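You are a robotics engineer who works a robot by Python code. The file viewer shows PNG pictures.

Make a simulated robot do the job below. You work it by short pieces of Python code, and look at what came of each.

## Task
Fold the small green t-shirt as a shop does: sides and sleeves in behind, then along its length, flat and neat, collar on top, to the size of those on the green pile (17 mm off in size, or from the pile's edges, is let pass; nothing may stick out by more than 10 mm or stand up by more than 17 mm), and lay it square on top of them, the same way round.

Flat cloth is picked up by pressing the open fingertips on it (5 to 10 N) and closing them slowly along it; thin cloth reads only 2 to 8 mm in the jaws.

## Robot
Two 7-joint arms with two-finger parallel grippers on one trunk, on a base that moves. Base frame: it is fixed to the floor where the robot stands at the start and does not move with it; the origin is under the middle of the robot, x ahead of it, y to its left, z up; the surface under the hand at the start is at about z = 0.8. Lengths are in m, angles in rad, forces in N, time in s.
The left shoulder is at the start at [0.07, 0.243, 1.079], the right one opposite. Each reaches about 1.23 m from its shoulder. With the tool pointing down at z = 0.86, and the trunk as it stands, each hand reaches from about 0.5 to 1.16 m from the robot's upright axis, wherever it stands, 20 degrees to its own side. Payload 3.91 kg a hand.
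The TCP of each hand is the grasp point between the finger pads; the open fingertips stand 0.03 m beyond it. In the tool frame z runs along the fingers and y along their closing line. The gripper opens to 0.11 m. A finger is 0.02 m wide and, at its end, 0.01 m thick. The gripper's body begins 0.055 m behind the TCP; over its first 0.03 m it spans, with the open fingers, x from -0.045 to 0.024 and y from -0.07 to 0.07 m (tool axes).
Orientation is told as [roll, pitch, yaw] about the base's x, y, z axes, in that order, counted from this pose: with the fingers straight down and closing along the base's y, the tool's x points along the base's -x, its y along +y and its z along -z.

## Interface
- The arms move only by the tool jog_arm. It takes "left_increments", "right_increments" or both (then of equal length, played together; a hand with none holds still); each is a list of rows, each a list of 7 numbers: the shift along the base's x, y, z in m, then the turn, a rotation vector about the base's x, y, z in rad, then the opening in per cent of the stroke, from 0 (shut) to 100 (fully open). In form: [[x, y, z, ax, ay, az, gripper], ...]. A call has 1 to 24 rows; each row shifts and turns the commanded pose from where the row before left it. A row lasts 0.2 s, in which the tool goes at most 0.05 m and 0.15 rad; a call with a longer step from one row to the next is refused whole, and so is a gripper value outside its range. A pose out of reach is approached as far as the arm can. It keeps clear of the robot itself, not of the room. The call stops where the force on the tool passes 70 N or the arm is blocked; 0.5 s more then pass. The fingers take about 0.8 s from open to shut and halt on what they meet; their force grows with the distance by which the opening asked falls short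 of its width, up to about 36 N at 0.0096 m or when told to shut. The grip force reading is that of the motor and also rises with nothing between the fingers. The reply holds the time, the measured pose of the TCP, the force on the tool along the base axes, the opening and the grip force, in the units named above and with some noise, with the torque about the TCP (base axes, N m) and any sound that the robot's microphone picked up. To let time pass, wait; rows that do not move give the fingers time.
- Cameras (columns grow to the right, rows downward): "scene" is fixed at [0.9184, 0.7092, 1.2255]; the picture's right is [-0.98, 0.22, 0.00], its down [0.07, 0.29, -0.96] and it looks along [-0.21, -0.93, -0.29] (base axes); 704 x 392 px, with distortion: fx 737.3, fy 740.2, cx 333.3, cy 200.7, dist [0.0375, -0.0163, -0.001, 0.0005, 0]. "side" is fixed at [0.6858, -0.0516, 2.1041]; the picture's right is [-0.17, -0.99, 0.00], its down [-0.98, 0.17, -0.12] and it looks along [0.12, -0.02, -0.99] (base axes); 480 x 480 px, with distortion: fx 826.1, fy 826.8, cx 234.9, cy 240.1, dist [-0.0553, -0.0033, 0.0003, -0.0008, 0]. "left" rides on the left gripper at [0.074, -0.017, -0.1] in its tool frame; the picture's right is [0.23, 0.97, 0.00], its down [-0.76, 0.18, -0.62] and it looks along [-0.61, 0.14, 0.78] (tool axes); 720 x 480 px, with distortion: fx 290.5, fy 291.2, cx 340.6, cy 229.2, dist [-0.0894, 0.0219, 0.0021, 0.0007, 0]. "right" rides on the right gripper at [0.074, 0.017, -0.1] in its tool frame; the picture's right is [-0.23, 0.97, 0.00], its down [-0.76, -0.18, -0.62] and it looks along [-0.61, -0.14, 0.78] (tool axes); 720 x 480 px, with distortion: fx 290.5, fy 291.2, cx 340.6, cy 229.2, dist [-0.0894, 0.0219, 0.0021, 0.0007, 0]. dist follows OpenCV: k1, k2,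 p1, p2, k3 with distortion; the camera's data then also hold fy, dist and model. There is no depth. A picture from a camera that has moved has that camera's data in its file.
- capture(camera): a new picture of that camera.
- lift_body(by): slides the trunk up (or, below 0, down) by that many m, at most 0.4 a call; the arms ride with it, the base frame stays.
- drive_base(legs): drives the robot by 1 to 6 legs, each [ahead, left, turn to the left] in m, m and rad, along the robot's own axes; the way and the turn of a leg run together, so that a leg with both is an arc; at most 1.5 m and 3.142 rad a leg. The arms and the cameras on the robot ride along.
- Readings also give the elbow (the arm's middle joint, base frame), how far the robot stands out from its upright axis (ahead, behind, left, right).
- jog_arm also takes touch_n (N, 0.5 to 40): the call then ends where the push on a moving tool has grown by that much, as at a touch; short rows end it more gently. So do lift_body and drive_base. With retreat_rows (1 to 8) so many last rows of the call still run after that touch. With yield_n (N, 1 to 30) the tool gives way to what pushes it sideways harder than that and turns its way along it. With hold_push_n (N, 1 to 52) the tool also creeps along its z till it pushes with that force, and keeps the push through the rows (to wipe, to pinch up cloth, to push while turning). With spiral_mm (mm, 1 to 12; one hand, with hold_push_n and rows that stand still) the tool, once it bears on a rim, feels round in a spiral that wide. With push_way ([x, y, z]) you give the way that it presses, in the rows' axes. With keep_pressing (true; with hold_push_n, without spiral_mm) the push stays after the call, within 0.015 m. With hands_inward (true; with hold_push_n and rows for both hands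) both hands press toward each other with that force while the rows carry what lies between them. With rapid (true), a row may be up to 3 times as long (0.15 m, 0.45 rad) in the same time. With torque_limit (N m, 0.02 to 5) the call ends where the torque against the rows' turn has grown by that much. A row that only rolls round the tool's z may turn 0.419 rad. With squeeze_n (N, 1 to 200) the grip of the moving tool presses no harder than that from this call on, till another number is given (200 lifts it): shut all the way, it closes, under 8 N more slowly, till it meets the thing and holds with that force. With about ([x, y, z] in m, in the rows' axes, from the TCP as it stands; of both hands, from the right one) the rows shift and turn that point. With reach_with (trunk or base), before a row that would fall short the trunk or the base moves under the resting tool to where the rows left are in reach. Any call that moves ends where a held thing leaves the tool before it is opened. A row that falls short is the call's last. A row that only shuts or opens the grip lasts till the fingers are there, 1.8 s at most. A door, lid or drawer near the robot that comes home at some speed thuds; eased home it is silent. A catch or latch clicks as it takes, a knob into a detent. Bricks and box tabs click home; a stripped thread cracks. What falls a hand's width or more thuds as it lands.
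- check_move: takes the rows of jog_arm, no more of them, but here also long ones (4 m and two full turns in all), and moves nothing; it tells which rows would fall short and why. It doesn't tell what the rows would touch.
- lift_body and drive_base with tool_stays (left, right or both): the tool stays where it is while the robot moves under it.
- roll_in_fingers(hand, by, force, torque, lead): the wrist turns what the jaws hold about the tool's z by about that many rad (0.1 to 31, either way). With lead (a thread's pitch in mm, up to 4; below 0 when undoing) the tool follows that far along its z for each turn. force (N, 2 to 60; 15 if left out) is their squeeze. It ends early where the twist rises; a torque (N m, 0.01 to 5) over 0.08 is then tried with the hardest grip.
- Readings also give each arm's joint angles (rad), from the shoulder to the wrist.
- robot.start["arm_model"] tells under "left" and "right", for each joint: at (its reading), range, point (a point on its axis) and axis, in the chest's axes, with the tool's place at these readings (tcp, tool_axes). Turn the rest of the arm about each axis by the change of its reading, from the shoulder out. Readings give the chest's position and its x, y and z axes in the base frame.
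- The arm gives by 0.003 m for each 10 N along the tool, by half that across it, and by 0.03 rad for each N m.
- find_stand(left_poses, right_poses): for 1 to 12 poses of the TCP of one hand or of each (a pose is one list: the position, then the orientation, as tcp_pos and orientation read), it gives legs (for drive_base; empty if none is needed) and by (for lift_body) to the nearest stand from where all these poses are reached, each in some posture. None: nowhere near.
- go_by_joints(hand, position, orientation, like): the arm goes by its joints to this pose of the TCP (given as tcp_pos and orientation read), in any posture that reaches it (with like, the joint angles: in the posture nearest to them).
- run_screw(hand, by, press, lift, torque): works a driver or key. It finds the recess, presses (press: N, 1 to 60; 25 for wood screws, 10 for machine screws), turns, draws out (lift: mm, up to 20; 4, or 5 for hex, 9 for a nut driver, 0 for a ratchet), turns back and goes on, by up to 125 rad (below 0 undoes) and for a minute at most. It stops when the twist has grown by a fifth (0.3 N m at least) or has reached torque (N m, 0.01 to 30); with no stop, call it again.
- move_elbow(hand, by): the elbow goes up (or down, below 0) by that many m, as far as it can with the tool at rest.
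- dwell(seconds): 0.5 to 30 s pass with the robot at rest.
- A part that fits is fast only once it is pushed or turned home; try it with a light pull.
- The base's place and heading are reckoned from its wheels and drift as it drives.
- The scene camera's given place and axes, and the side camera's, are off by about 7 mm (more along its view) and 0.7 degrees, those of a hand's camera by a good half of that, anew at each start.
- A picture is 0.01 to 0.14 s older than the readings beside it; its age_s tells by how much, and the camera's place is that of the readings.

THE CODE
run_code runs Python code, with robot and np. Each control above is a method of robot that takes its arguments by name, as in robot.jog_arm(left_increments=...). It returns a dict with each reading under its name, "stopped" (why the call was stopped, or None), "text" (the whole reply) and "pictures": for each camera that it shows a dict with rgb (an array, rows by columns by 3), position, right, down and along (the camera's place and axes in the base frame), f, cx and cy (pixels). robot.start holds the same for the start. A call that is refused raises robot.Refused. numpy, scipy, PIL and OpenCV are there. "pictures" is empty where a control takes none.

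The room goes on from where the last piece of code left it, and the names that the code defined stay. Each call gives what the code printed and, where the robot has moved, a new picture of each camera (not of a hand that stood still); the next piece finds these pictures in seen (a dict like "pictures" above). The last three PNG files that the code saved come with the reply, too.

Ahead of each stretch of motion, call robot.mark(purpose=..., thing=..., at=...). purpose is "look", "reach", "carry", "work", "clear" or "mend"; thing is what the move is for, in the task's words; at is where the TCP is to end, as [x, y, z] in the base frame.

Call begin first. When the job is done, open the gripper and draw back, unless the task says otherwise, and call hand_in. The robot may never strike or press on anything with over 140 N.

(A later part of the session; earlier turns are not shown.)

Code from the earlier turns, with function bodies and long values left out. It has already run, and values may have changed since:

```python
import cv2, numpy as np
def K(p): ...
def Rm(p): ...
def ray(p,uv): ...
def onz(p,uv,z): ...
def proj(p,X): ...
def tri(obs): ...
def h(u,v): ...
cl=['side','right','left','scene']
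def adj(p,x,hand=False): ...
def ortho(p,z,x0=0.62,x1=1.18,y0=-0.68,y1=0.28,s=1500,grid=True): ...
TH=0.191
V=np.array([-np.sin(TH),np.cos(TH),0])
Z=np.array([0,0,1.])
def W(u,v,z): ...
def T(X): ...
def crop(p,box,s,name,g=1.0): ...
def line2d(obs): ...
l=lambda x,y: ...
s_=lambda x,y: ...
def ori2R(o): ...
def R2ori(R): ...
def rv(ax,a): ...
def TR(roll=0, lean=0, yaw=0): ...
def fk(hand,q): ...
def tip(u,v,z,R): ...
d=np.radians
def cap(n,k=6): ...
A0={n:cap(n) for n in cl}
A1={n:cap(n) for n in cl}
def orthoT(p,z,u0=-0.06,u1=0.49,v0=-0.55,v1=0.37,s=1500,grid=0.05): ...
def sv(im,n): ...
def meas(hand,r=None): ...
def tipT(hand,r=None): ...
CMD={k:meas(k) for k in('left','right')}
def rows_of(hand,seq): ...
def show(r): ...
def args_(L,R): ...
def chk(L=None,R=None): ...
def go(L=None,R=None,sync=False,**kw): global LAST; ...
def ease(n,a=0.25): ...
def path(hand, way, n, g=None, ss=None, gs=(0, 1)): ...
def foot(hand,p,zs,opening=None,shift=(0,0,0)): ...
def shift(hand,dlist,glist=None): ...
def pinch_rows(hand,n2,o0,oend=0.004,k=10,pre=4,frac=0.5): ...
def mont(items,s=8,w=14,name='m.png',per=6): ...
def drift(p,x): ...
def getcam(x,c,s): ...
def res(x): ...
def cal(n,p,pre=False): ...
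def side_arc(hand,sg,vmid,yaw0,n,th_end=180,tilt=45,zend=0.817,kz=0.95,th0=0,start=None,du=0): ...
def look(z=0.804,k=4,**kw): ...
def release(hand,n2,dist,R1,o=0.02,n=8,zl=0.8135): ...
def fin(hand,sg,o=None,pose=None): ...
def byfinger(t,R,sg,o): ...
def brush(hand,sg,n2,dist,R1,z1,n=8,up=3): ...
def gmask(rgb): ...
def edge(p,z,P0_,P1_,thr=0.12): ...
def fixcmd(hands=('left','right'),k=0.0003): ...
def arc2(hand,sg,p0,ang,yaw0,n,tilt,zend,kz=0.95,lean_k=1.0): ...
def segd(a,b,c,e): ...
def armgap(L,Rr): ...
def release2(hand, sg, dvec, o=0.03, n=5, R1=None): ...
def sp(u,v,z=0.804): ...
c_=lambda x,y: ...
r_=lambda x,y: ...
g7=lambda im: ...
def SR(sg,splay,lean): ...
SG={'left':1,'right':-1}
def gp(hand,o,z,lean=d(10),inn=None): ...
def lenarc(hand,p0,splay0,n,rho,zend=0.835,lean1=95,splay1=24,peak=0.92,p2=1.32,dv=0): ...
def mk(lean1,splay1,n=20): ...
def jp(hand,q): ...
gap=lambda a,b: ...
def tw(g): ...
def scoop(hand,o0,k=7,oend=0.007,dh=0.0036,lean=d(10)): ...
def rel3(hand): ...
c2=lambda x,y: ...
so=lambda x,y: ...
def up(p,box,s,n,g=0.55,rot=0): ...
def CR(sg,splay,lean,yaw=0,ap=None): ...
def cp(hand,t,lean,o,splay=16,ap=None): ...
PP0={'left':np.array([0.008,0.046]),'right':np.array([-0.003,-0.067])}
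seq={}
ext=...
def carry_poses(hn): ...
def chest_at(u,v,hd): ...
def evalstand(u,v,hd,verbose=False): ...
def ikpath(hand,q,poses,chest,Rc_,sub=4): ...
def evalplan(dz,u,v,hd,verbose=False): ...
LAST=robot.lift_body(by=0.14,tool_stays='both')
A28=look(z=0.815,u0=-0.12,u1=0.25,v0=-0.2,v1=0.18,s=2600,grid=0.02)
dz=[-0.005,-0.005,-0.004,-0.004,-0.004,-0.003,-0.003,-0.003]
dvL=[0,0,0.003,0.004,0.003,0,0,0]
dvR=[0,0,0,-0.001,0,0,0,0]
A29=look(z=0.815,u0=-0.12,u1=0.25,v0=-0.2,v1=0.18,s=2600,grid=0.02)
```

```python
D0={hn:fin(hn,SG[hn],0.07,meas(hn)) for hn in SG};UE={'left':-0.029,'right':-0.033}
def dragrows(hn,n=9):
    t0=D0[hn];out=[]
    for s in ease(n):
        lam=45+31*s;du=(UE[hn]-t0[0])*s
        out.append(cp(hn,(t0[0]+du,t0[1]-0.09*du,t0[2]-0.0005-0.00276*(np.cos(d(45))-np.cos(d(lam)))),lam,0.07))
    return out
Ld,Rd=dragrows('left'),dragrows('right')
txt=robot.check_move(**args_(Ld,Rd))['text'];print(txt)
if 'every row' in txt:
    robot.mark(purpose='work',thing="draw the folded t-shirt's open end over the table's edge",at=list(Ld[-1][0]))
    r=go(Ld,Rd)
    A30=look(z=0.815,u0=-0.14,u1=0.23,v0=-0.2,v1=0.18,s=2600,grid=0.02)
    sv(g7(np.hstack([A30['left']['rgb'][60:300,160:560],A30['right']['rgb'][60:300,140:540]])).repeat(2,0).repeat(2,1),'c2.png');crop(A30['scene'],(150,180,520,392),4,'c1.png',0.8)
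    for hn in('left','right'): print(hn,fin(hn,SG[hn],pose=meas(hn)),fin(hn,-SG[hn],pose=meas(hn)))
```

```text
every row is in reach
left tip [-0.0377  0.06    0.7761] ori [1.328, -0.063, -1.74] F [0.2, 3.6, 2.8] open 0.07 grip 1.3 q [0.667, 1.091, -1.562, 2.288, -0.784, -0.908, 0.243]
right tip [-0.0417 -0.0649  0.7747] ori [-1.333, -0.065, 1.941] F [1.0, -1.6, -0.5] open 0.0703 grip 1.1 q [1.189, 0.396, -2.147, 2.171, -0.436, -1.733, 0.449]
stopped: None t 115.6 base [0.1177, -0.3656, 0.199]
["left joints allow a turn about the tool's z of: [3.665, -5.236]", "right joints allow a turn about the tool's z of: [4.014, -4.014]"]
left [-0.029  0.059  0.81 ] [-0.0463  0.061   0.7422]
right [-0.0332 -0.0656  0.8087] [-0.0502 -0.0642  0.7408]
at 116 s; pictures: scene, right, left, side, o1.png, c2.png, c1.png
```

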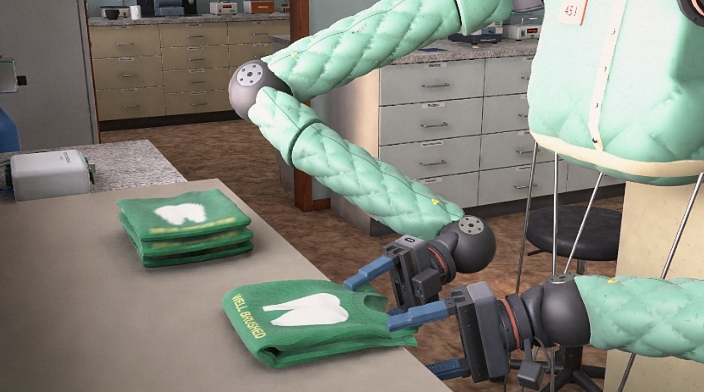

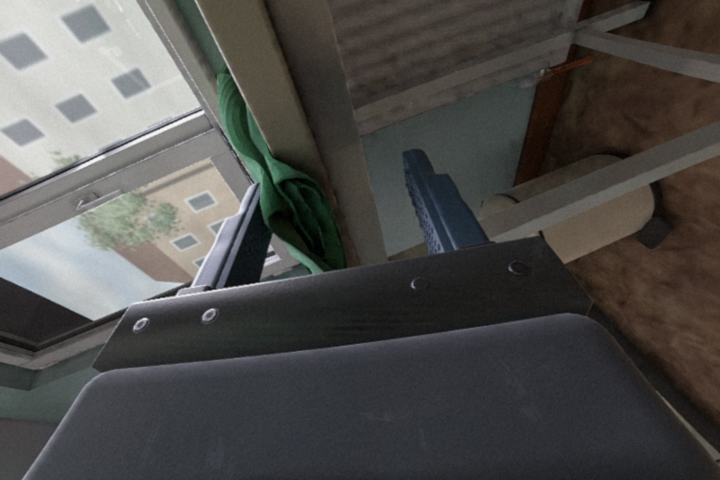

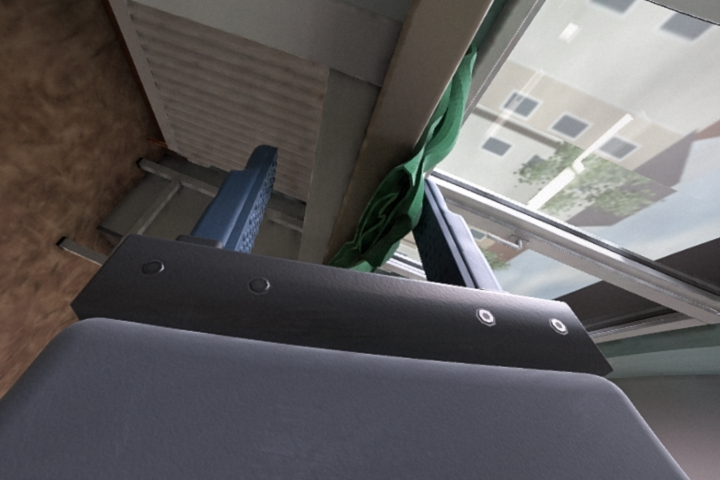

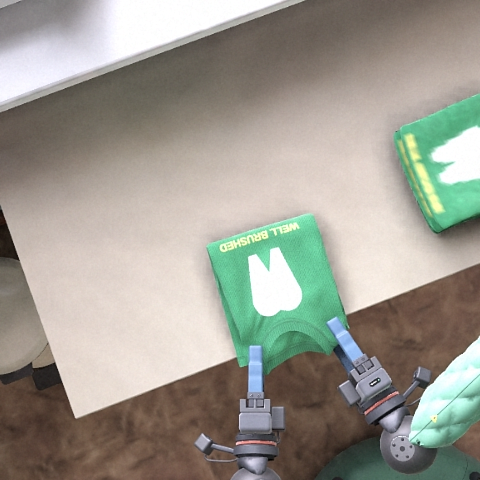

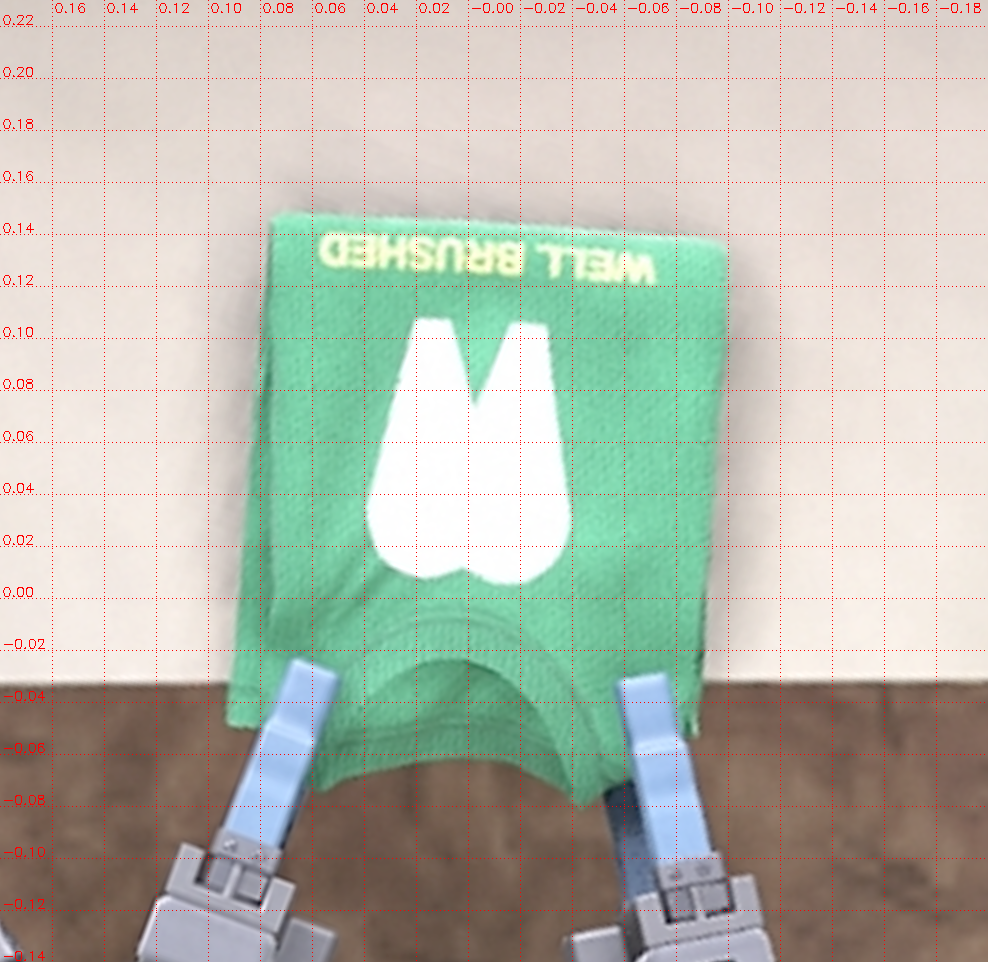

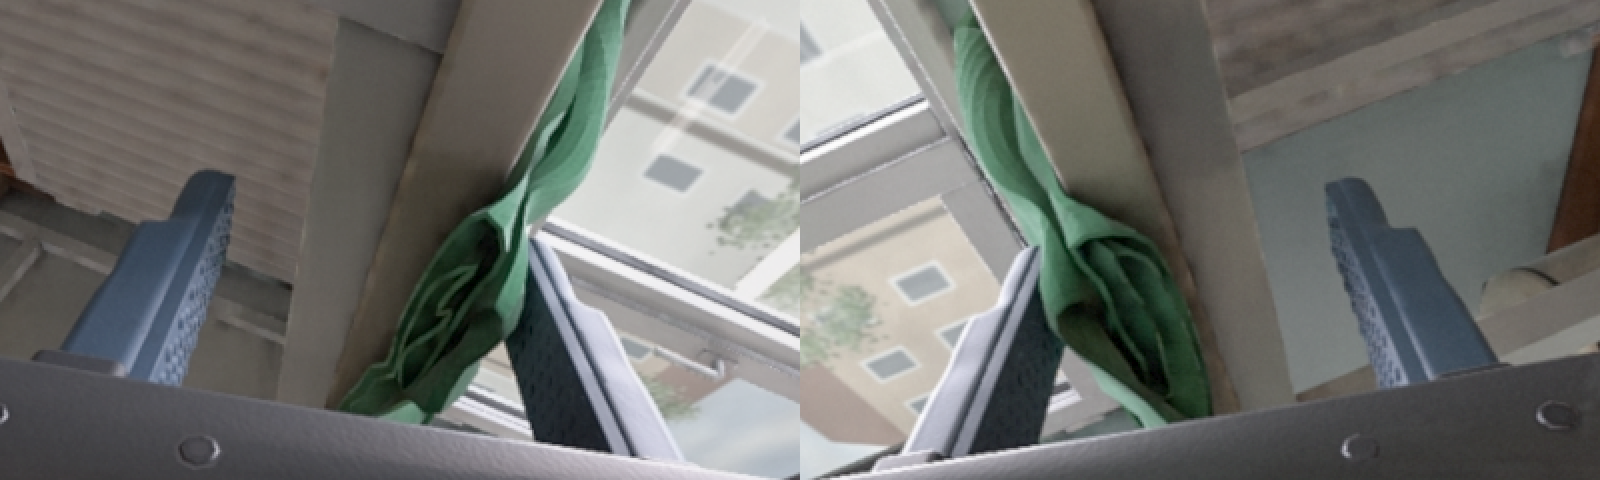

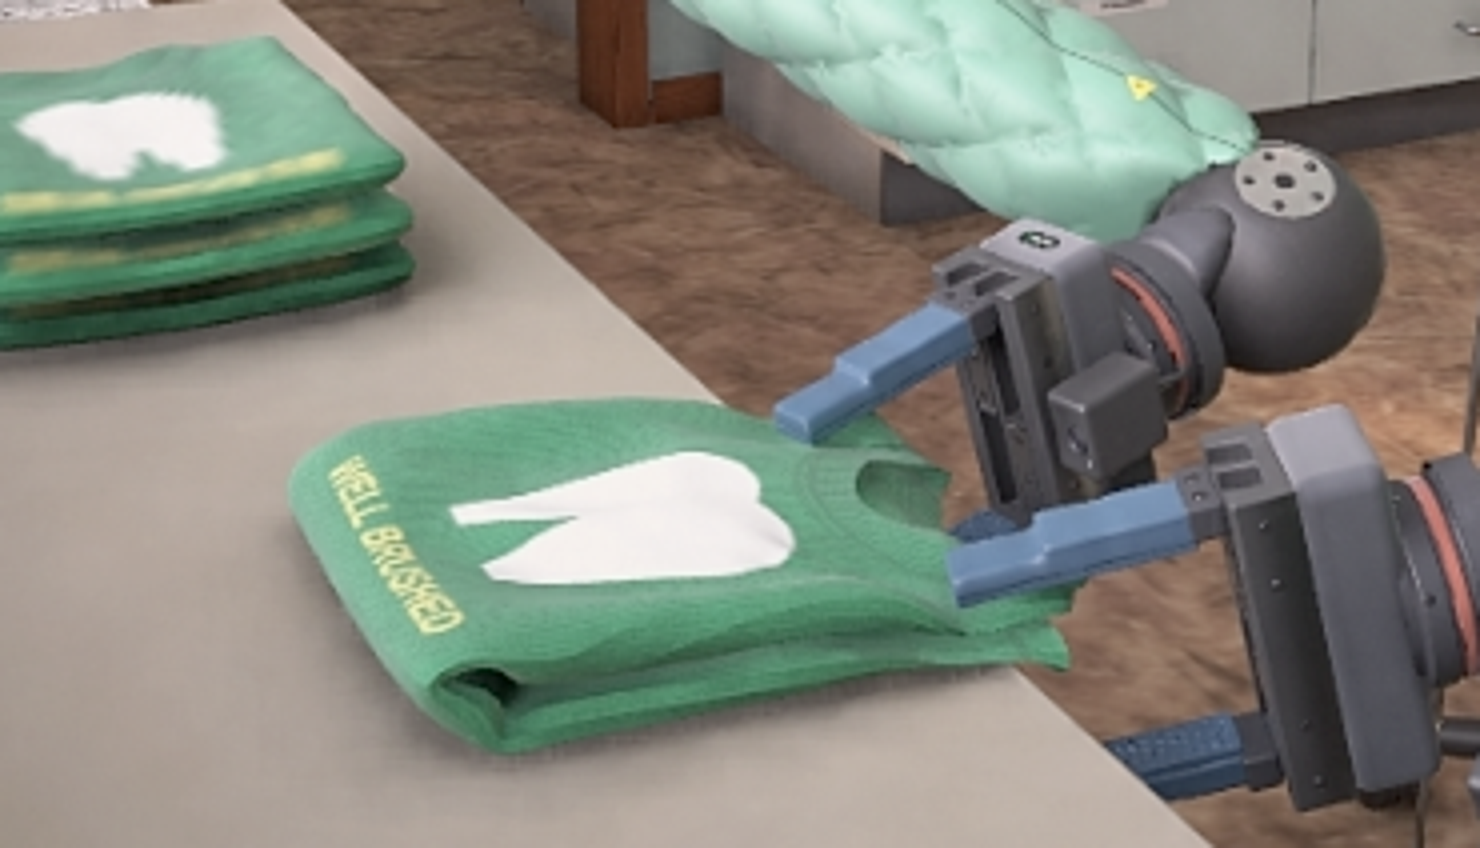

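```python
def clamprows(hn,ul,n=12):
    t0=fin(hn,SG[hn],0.07);out=[]
    for i in range(n):
        f=(i+1)/n;o=0.07+(0.011-0.07)*f;lam=76+4*min(1,2*f);ap=-0.09+0.03*min(1,2*f)
        u=min(t0[0],ul+o*np.cos(d(lam)));out.append(cp(hn,(u,t0[1]-0.06*(u-t0[0]),t0[2]+0.0005*min(1,3*f)),lam,o,ap=ap))
    return out+[(out[-1][0],out[-1][1],0)]*3
Lc_,Rc2=clamprows('left',-0.0382),clamprows('right',-0.0378)
txt=robot.check_move(**args_(Lc_,Rc2))['text'];print(txt)
if 'every row' in txt:
    robot.mark(purpose='reach',thing='collar end of the folded t-shirt',at=list(Lc_[-1][0]))
    r=go(Lc_,Rc2)
    A31=look(z=0.815,u0=-0.14,u1=0.23,v0=-0.2,v1=0.18,s=2600,grid=0.02)
    sv(g7(np.hstack([A31['left']['rgb'][100:300,220:490],A31['right']['rgb'][100:300,200:470]])).repeat(3,0).repeat(3,1),'c2.png');crop(A31['scene'],(150,180,520,392),4,'c1.png',0.8)
    for hn in('left','right'): print(hn,fin(hn,SG[hn],LAST[hn+'_opening'],meas(hn)),fin(hn,-SG[hn],LAST[hn+'_opening'],meas(hn)))
```

```text
every row is in reach
left tip [-0.0341  0.0597  0.7929] ori [1.374, -0.056, -1.714] F [9.3, 2.1, -34.6] open 0.0287 grip 35.9 q [0.674, 1.087, -1.564, 2.309, -0.815, -0.963, 0.246]
right tip [-0.0365 -0.066   0.8041] ori [-1.403, -0.051, 1.979] F [0.8, -1.0, 1.6] open 0.0073 grip 23.6 q [1.175, 0.438, -2.105, 2.206, -0.529, -1.71, 0.37]
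stopped: None t 123.6 base [0.1177, -0.3656, 0.199]
["left joints allow a turn about the tool's z of: [3.665, -5.236]", "right joints allow a turn about the tool's z of: [4.014, -3.84]"]
left [-0.0312  0.0596  0.807 ] [-0.037   0.0599  0.7789]
right [-0.0359 -0.066   0.8077] [-0.0372 -0.0659  0.8005]
at 125 s; pictures: scene, right, left, side, o1.png, c2.png, c1.png
```

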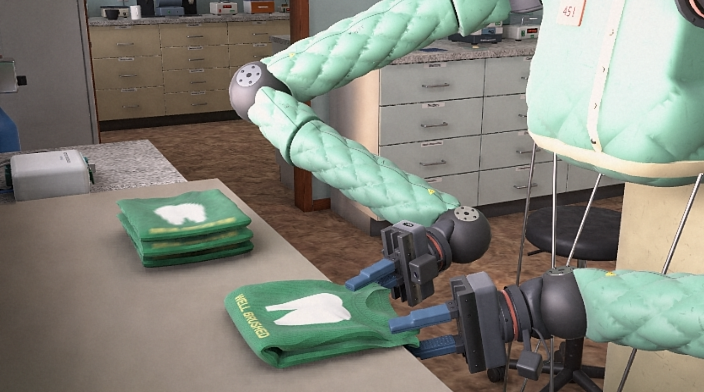

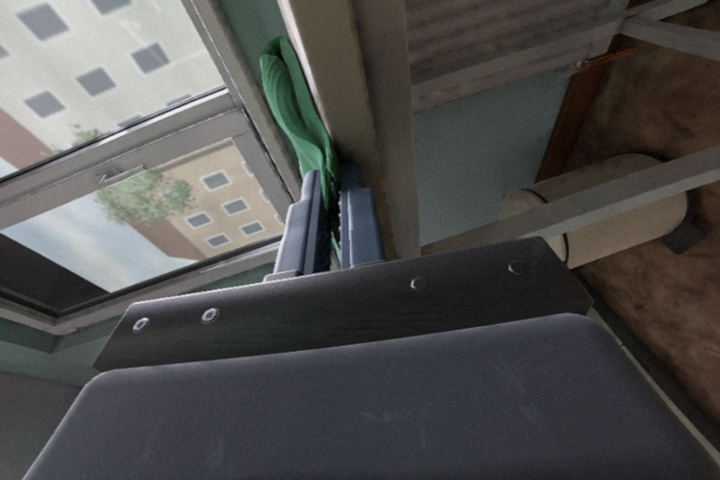

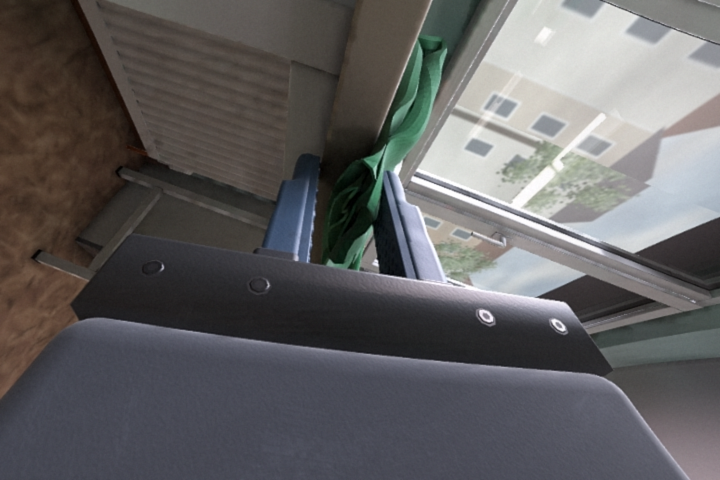

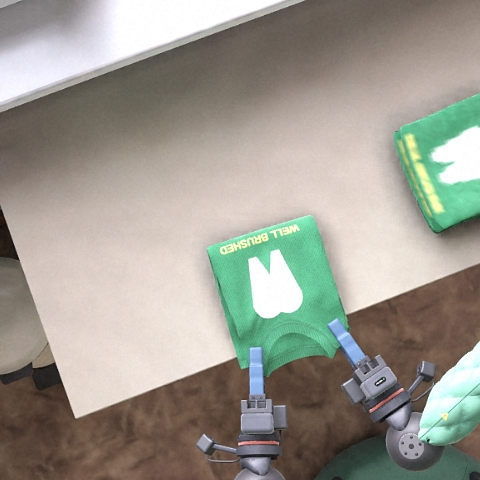

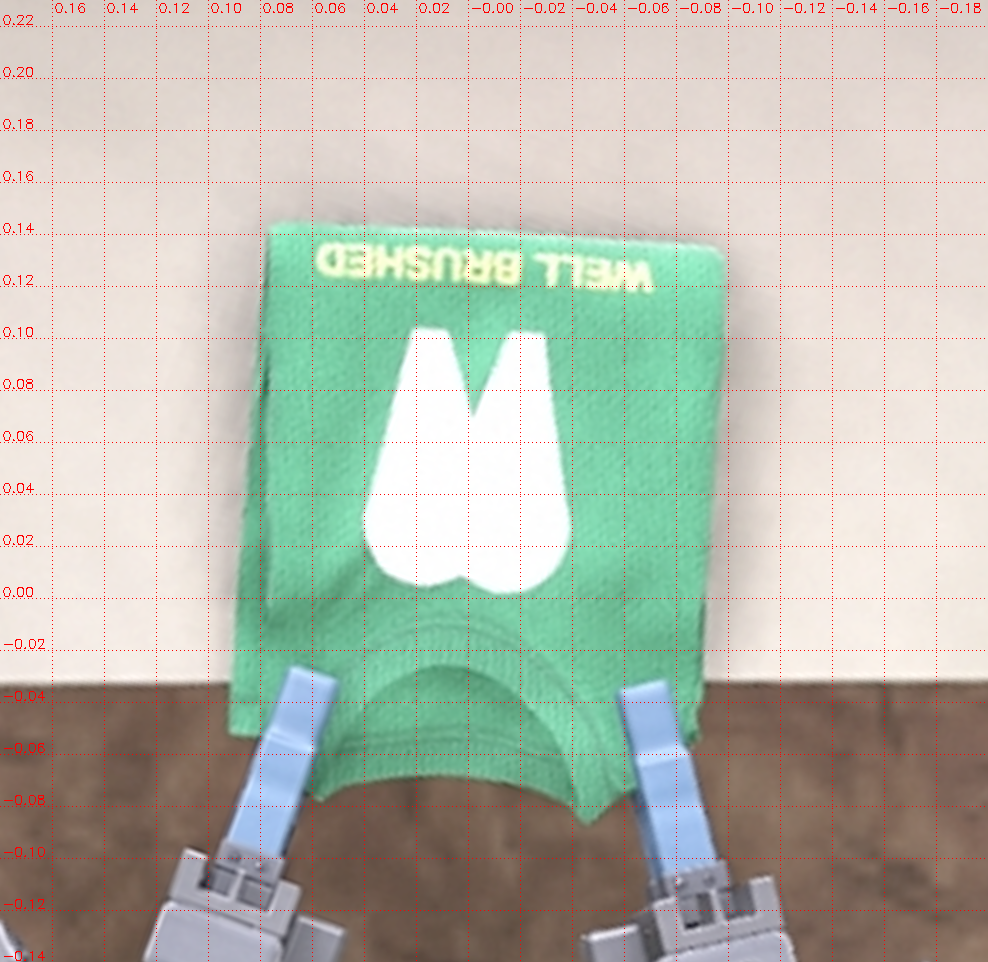

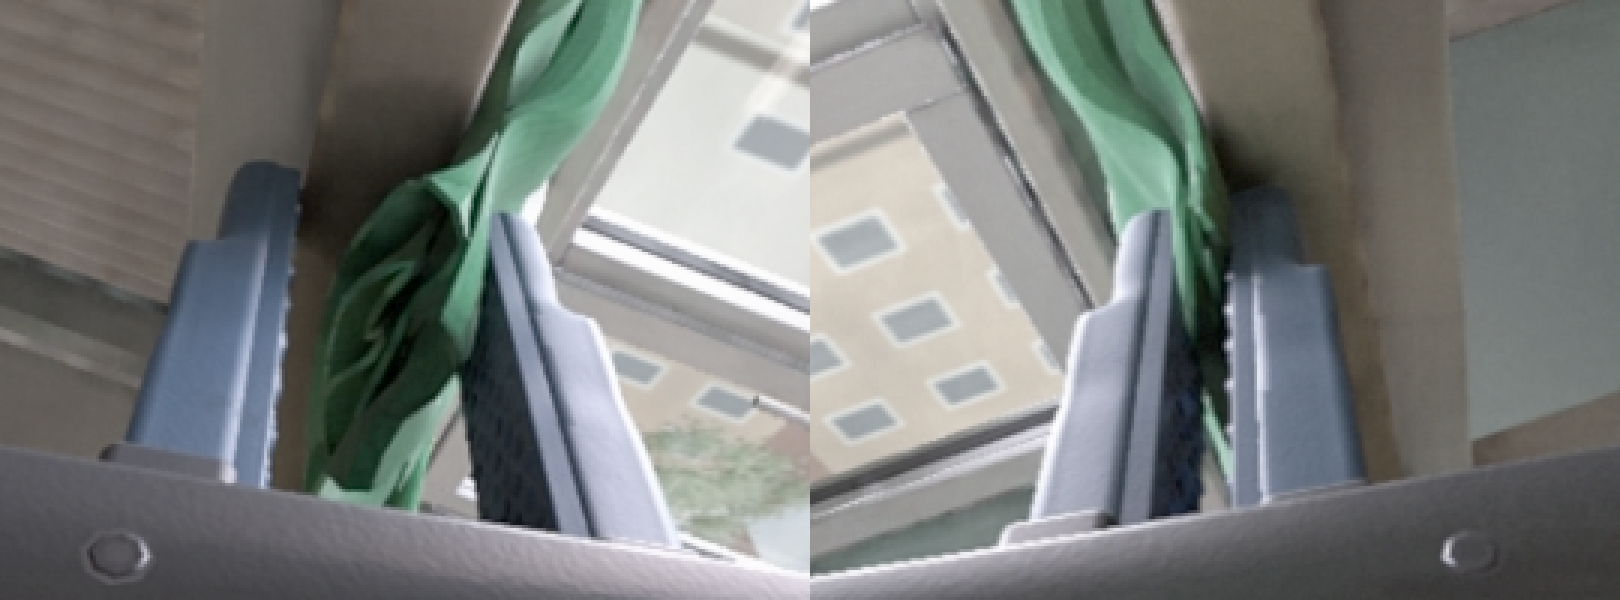

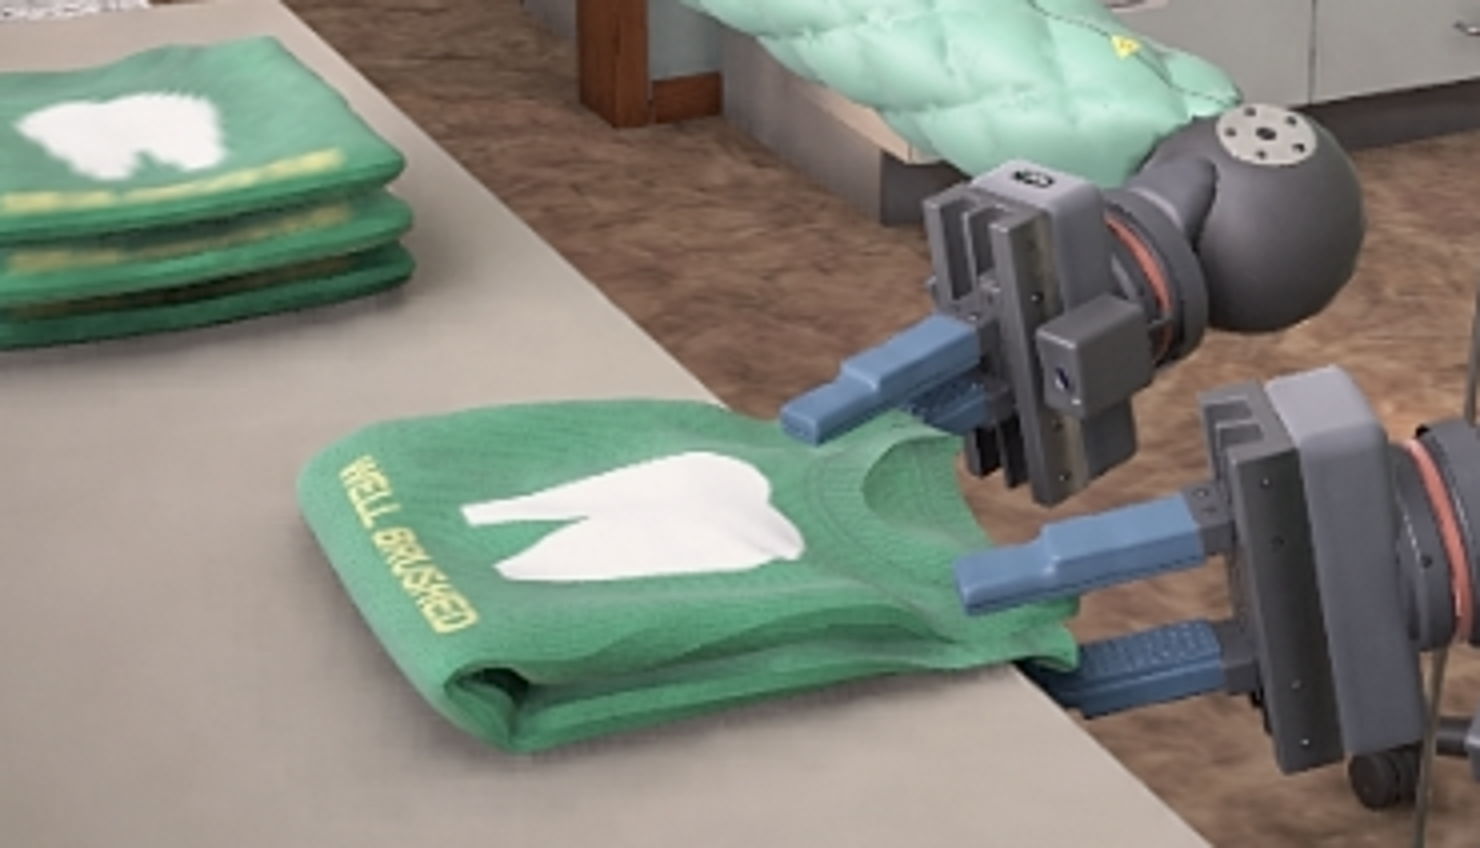

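```python
v0=0.0597
rows=[cp('left',(-0.0315,v0,0.8100),80,0.034,ap=-0.06)]*2+[cp('left',(-0.0335,v0,0.8098),80,0.034,ap=-0.06),cp('left',(-0.0355,v0,0.8098),80,0.034,ap=-0.06)]
robot.mark(purpose='mend',thing="free the finger from the table's edge and grip the folded t-shirt",at=list(rows[-1][0]))
r=go(rows,None)
print(fin('left',1,LAST['left_opening'],meas('left')),fin('left',-1,LAST['left_opening'],meas('left')))
if abs(LAST['left_ft_force'][2])<8:
    rows=[cp('left',(-0.0414+o*np.cos(d(80)),v0,0.8098),80,o,ap=-0.06) for o in(0.029,0.0245,0.020,0.0155,0.011)]
    rows+=[(rows[-1][0],rows[-1][1],0)]*2
    r=go(rows,None,touch_n=14)
A32=look(z=0.815,u0=-0.14,u1=0.23,v0=-0.2,v1=0.18,s=2600,grid=0.02)
sv(g7(np.hstack([A32['left']['rgb'][100:300,220:490],A32['right']['rgb'][100:300,200:470]])).repeat(3,0).repeat(3,1),'c2.png')
```

```text
left tip [-0.0384  0.0594  0.7922] ori [1.401, -0.042, -1.714] F [-0.2, 3.7, 3.2] open 0.034 grip 1.6 q [0.654, 1.082, -1.56, 2.297, -0.866, -0.97, 0.26]
right tip [-0.0376 -0.0661  0.8039] ori [-1.405, -0.051, 1.979] F [-0.3, -2.0, 2.8] open 0.0073 grip 23.4 q [1.173, 0.438, -2.105, 2.199, -0.527, -1.707, 0.374]
stopped: None t 126.6 base [0.1177, -0.3656, 0.199]
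["left joints allow a turn about the tool's z of: [3.665, -5.236]"]
[-0.0354  0.0592  0.809 ] [-0.0413  0.0597  0.7755]
left tip [-0.0401  0.0598  0.8051] ori [1.403, -0.044, -1.714] F [0.2, 3.5, 3.5] open 0.0079 grip 24.3 q [0.66, 1.093, -1.552, 2.321, -0.845, -0.974, 0.244]
right tip [-0.0376 -0.0661  0.804 ] ori [-1.403, -0.051, 1.979] F [-0.2, -1.9, 1.9] open 0.0073 grip 23.1 q [1.173, 0.438, -2.105, 2.201, -0.525, -1.707, 0.372]
stopped: None t 128.4 base [0.1177, -0.3656, 0.199]
["left joints allow a turn about the tool's z of: [3.665, -5.236]"]
at 128 s; pictures: scene, left, side, o1.png, c2.png
```

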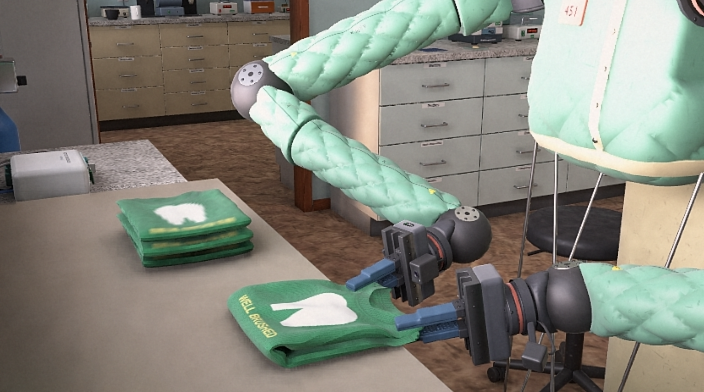

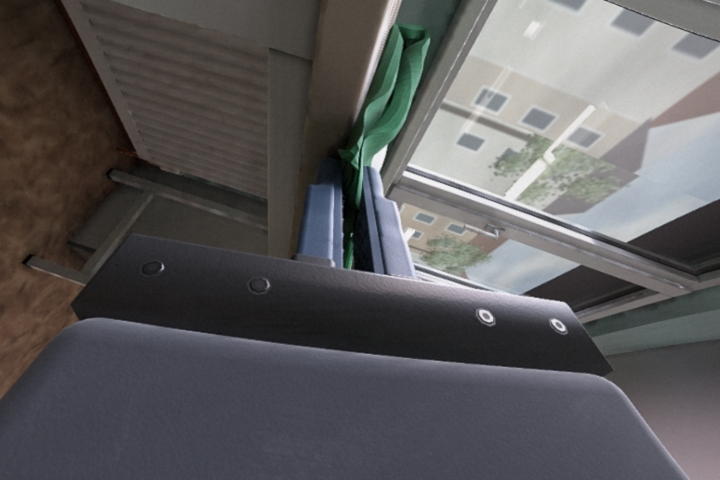

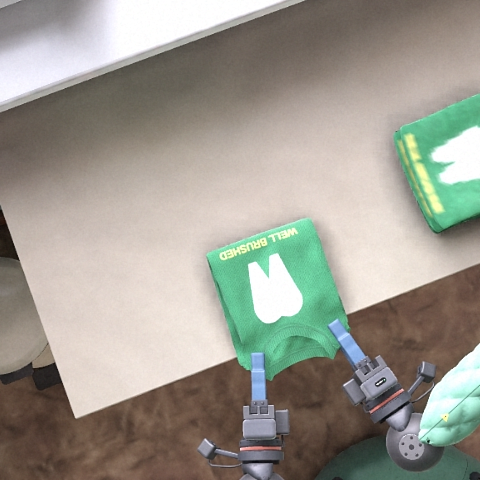

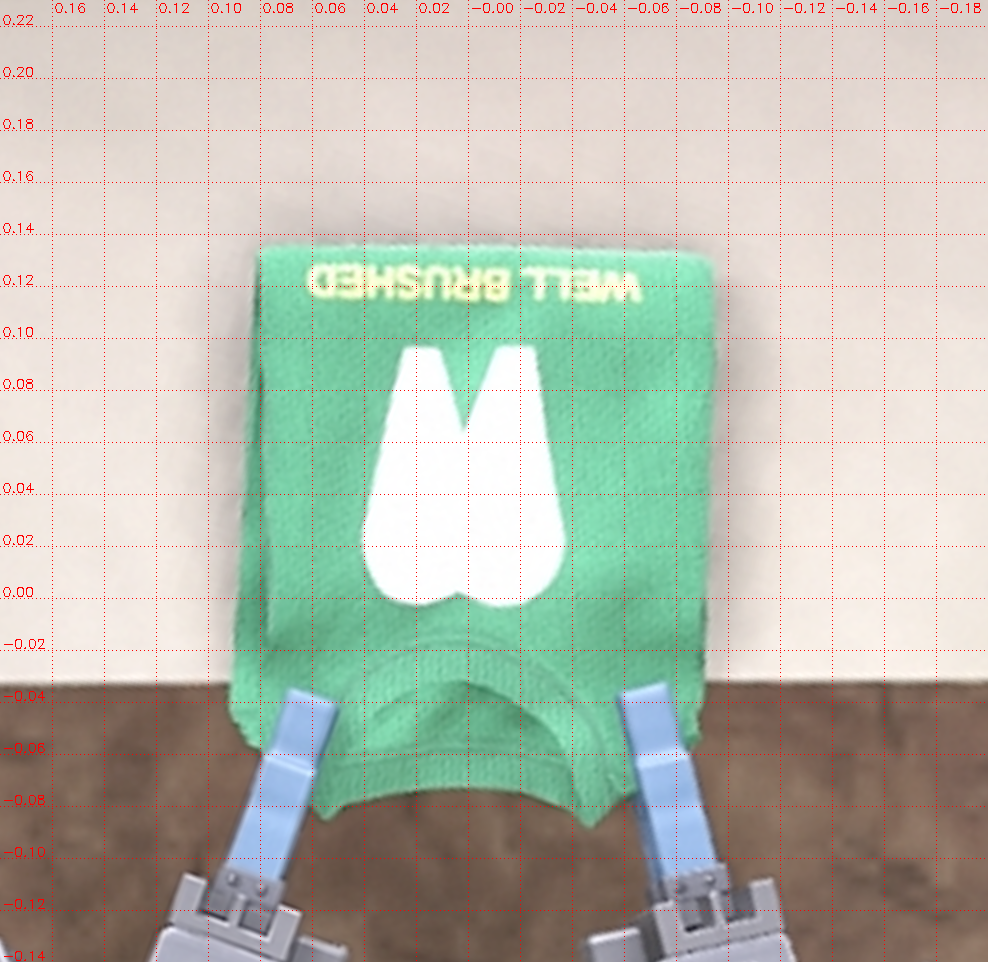

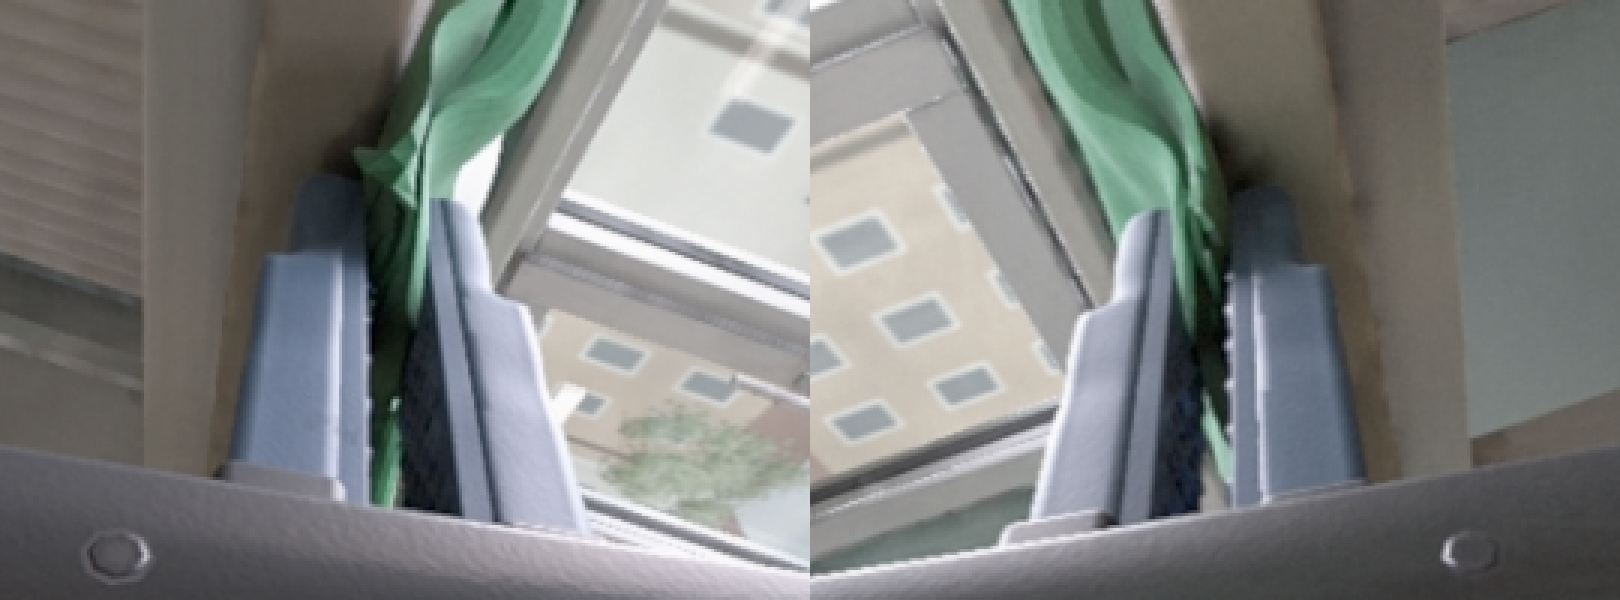

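```python
P_={'r0':cal('right',A0['right'],True),'r1':cal('right',A1['right']),'s':cal('side',A32['side']),'c':cal('scene',A32['scene'])}
ims=[orthoT(P_[k],0.857,0,0.25,-0.51,-0.24,1700,0.02) for k in('s','r1','r0','c')]
sv(np.hstack(ims),'o2.png')
ims=[orthoT(P_[k],0.85,0,0.25,-0.51,-0.24,1700,0.02) for k in('s','r1','r0','c')]
sv(np.hstack(ims),'o3.png')
```

```text
at 128 s; pictures: o2.png, o3.png
```

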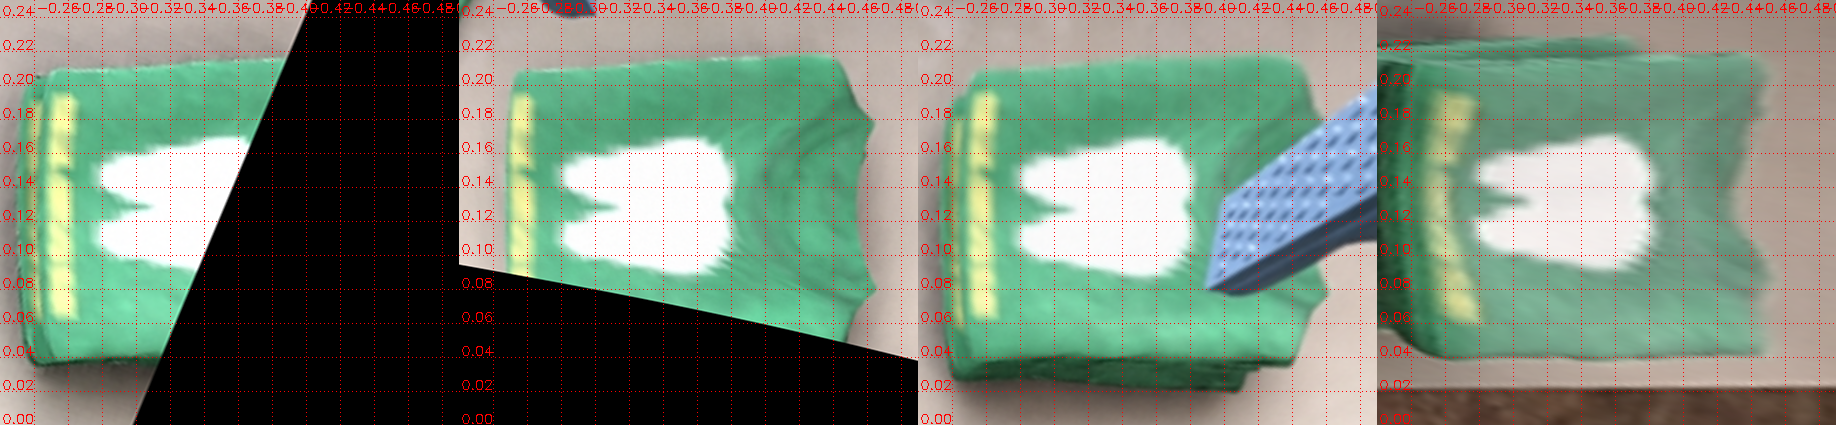

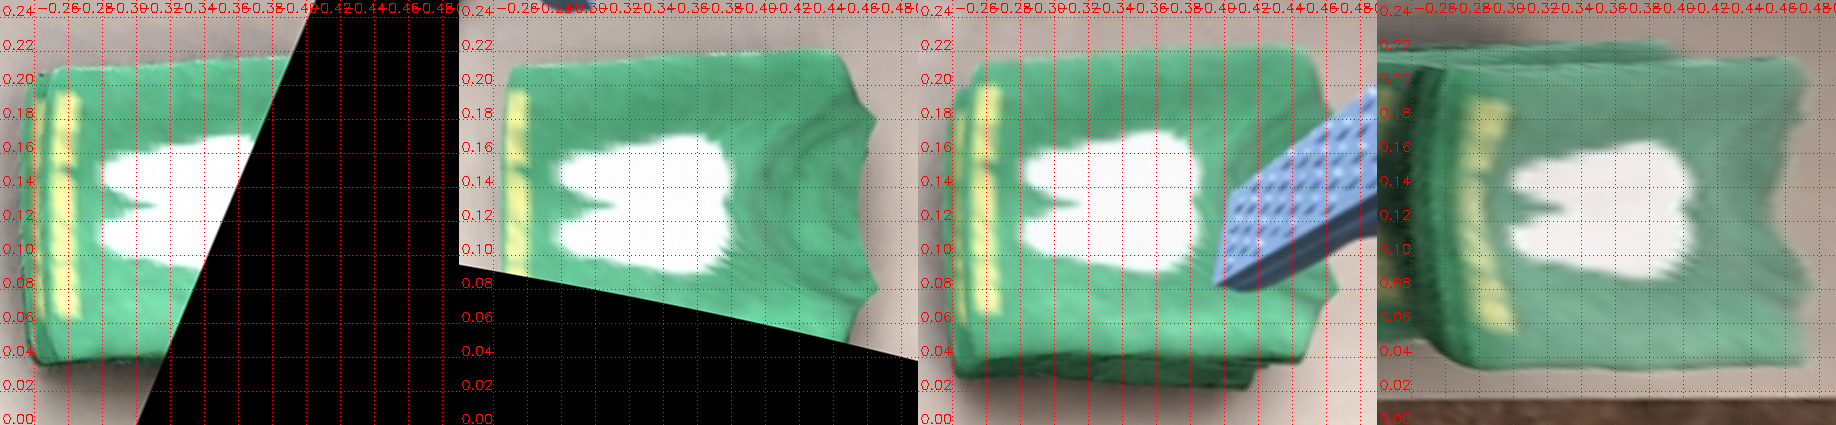

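```python
for k in('left','right'): CMD[k]=meas(k)
AP=-0.027;C0=np.array([-0.0389,-0.0005,0.8045])
def PF(psi,phi): return rv(Z,TH+psi)@rv([0,1,0],phi)
REL={hn:(PF(AP,0).T@(CMD[hn][0]-W(*C0)),PF(AP,0).T@CMD[hn][1]) for hn in SG}
def both(frames,g=0):
    return [[(W(*c)+PF(psi,phi)@REL[hn][0],PF(psi,phi)@REL[hn][1],g) for c,psi,phi in frames] for hn in('left','right')]
fr=[]
for s in ease(13,0.3):
    a=d(85)*s;fr.append(((C0[0]+0.14*(1-np.cos(a)),C0[1]-0.027*0.14*(1-np.cos(a)),C0[2]+0.19*np.sin(a)+0.025*s**4),AP,d(80)*s))
c1=np.array(fr[-1][0]);c2_=np.array([0.105,0.0,1.07]);fr2=[]
for s in ease(16,0.25): fr2.append((c1+(c2_-c1)*np.array([s,s,1-(1-s)**3]),AP+(np.pi/2-AP)*s,d(80)))
L,Rr=both(fr);chk(L,Rr)
L_,R__=both(fr[1::2]+fr2);chk(L_,R__)
ch=np.array(LAST['chest position']);Rch=np.array(LAST['chest axes']).T;armgap(L_,R__)
```

```text
left_increments 13 max step 0.0328 0.145
right_increments 13 max step 0.032 0.145
every row is in reach
left_increments 22 max step 0.0648 0.291
right_increments 22 max step 0.0633 0.291
every row is in reach
left margin [0.15 0.06 0.07 0.2  0.4  0.54 0.56 0.54 0.52 0.49 0.46 0.43 0.4  0.38 0.36 0.34 0.33 0.33 0.33 0.33 0.34 0.34] [ 1.79  0.78 -1.7   2.18  1.41 -1.45  1.39]
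right margin [0.27 0.19 0.19 0.3  0.48 0.55 0.56 0.58 0.59 0.58 0.57 0.56 0.54 0.52 0.5  0.48 0.46 0.44 0.43 0.42 0.42 0.42] [ 1.75  0.22 -1.74  1.36  2.   -1.59 -2.01]
gap [0.142 0.142 0.142 0.142 0.142 0.142 0.142 0.142 0.142 0.142 0.142 0.142 0.142 0.142 0.142 0.142 0.142 0.142 0.142 0.142 0.142 0.142]
at 128 s; pictures: scene, side
```

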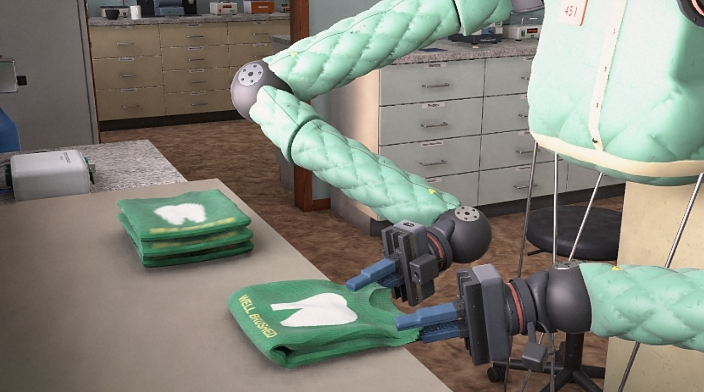

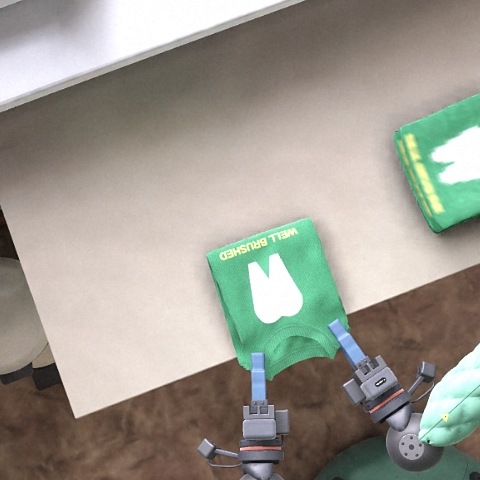

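```python
robot.mark(purpose='carry',thing='folded green t-shirt to the green pile',at=list(W(0.064,-0.44,0.90)))
r=go(L,Rr)
A33={n:cap(n,3) for n in cl};crop(A33['scene'],(100,60,460,392),3,'c1.png',0.8)
```

```text
left tip [0.091  0.0561 1.0208] ori [-0.004, -0.307, -1.419] F [0.9, 0.7, -0.3] open 0.0079 grip 23.6 q [1.47, 0.915, -1.414, 1.977, 1.703, -1.403, -0.572]
right tip [ 0.0875 -0.0686  1.0148] ori [-0.002, -0.246, 1.728] F [0.5, 0.3, -0.1] open 0.0073 grip 22.8 q [1.487, 0.539, -1.447, 1.904, 1.559, -1.424, -0.169]
stopped: None t 131.6 base [0.1177, -0.3656, 0.199]
["left joints allow a turn about the tool's z of: [2.269, -3.491]", "right joints allow a turn about the tool's z of: [3.142, -2.793]"]
at 133 s; pictures: scene, right, left, side, c1.png
```

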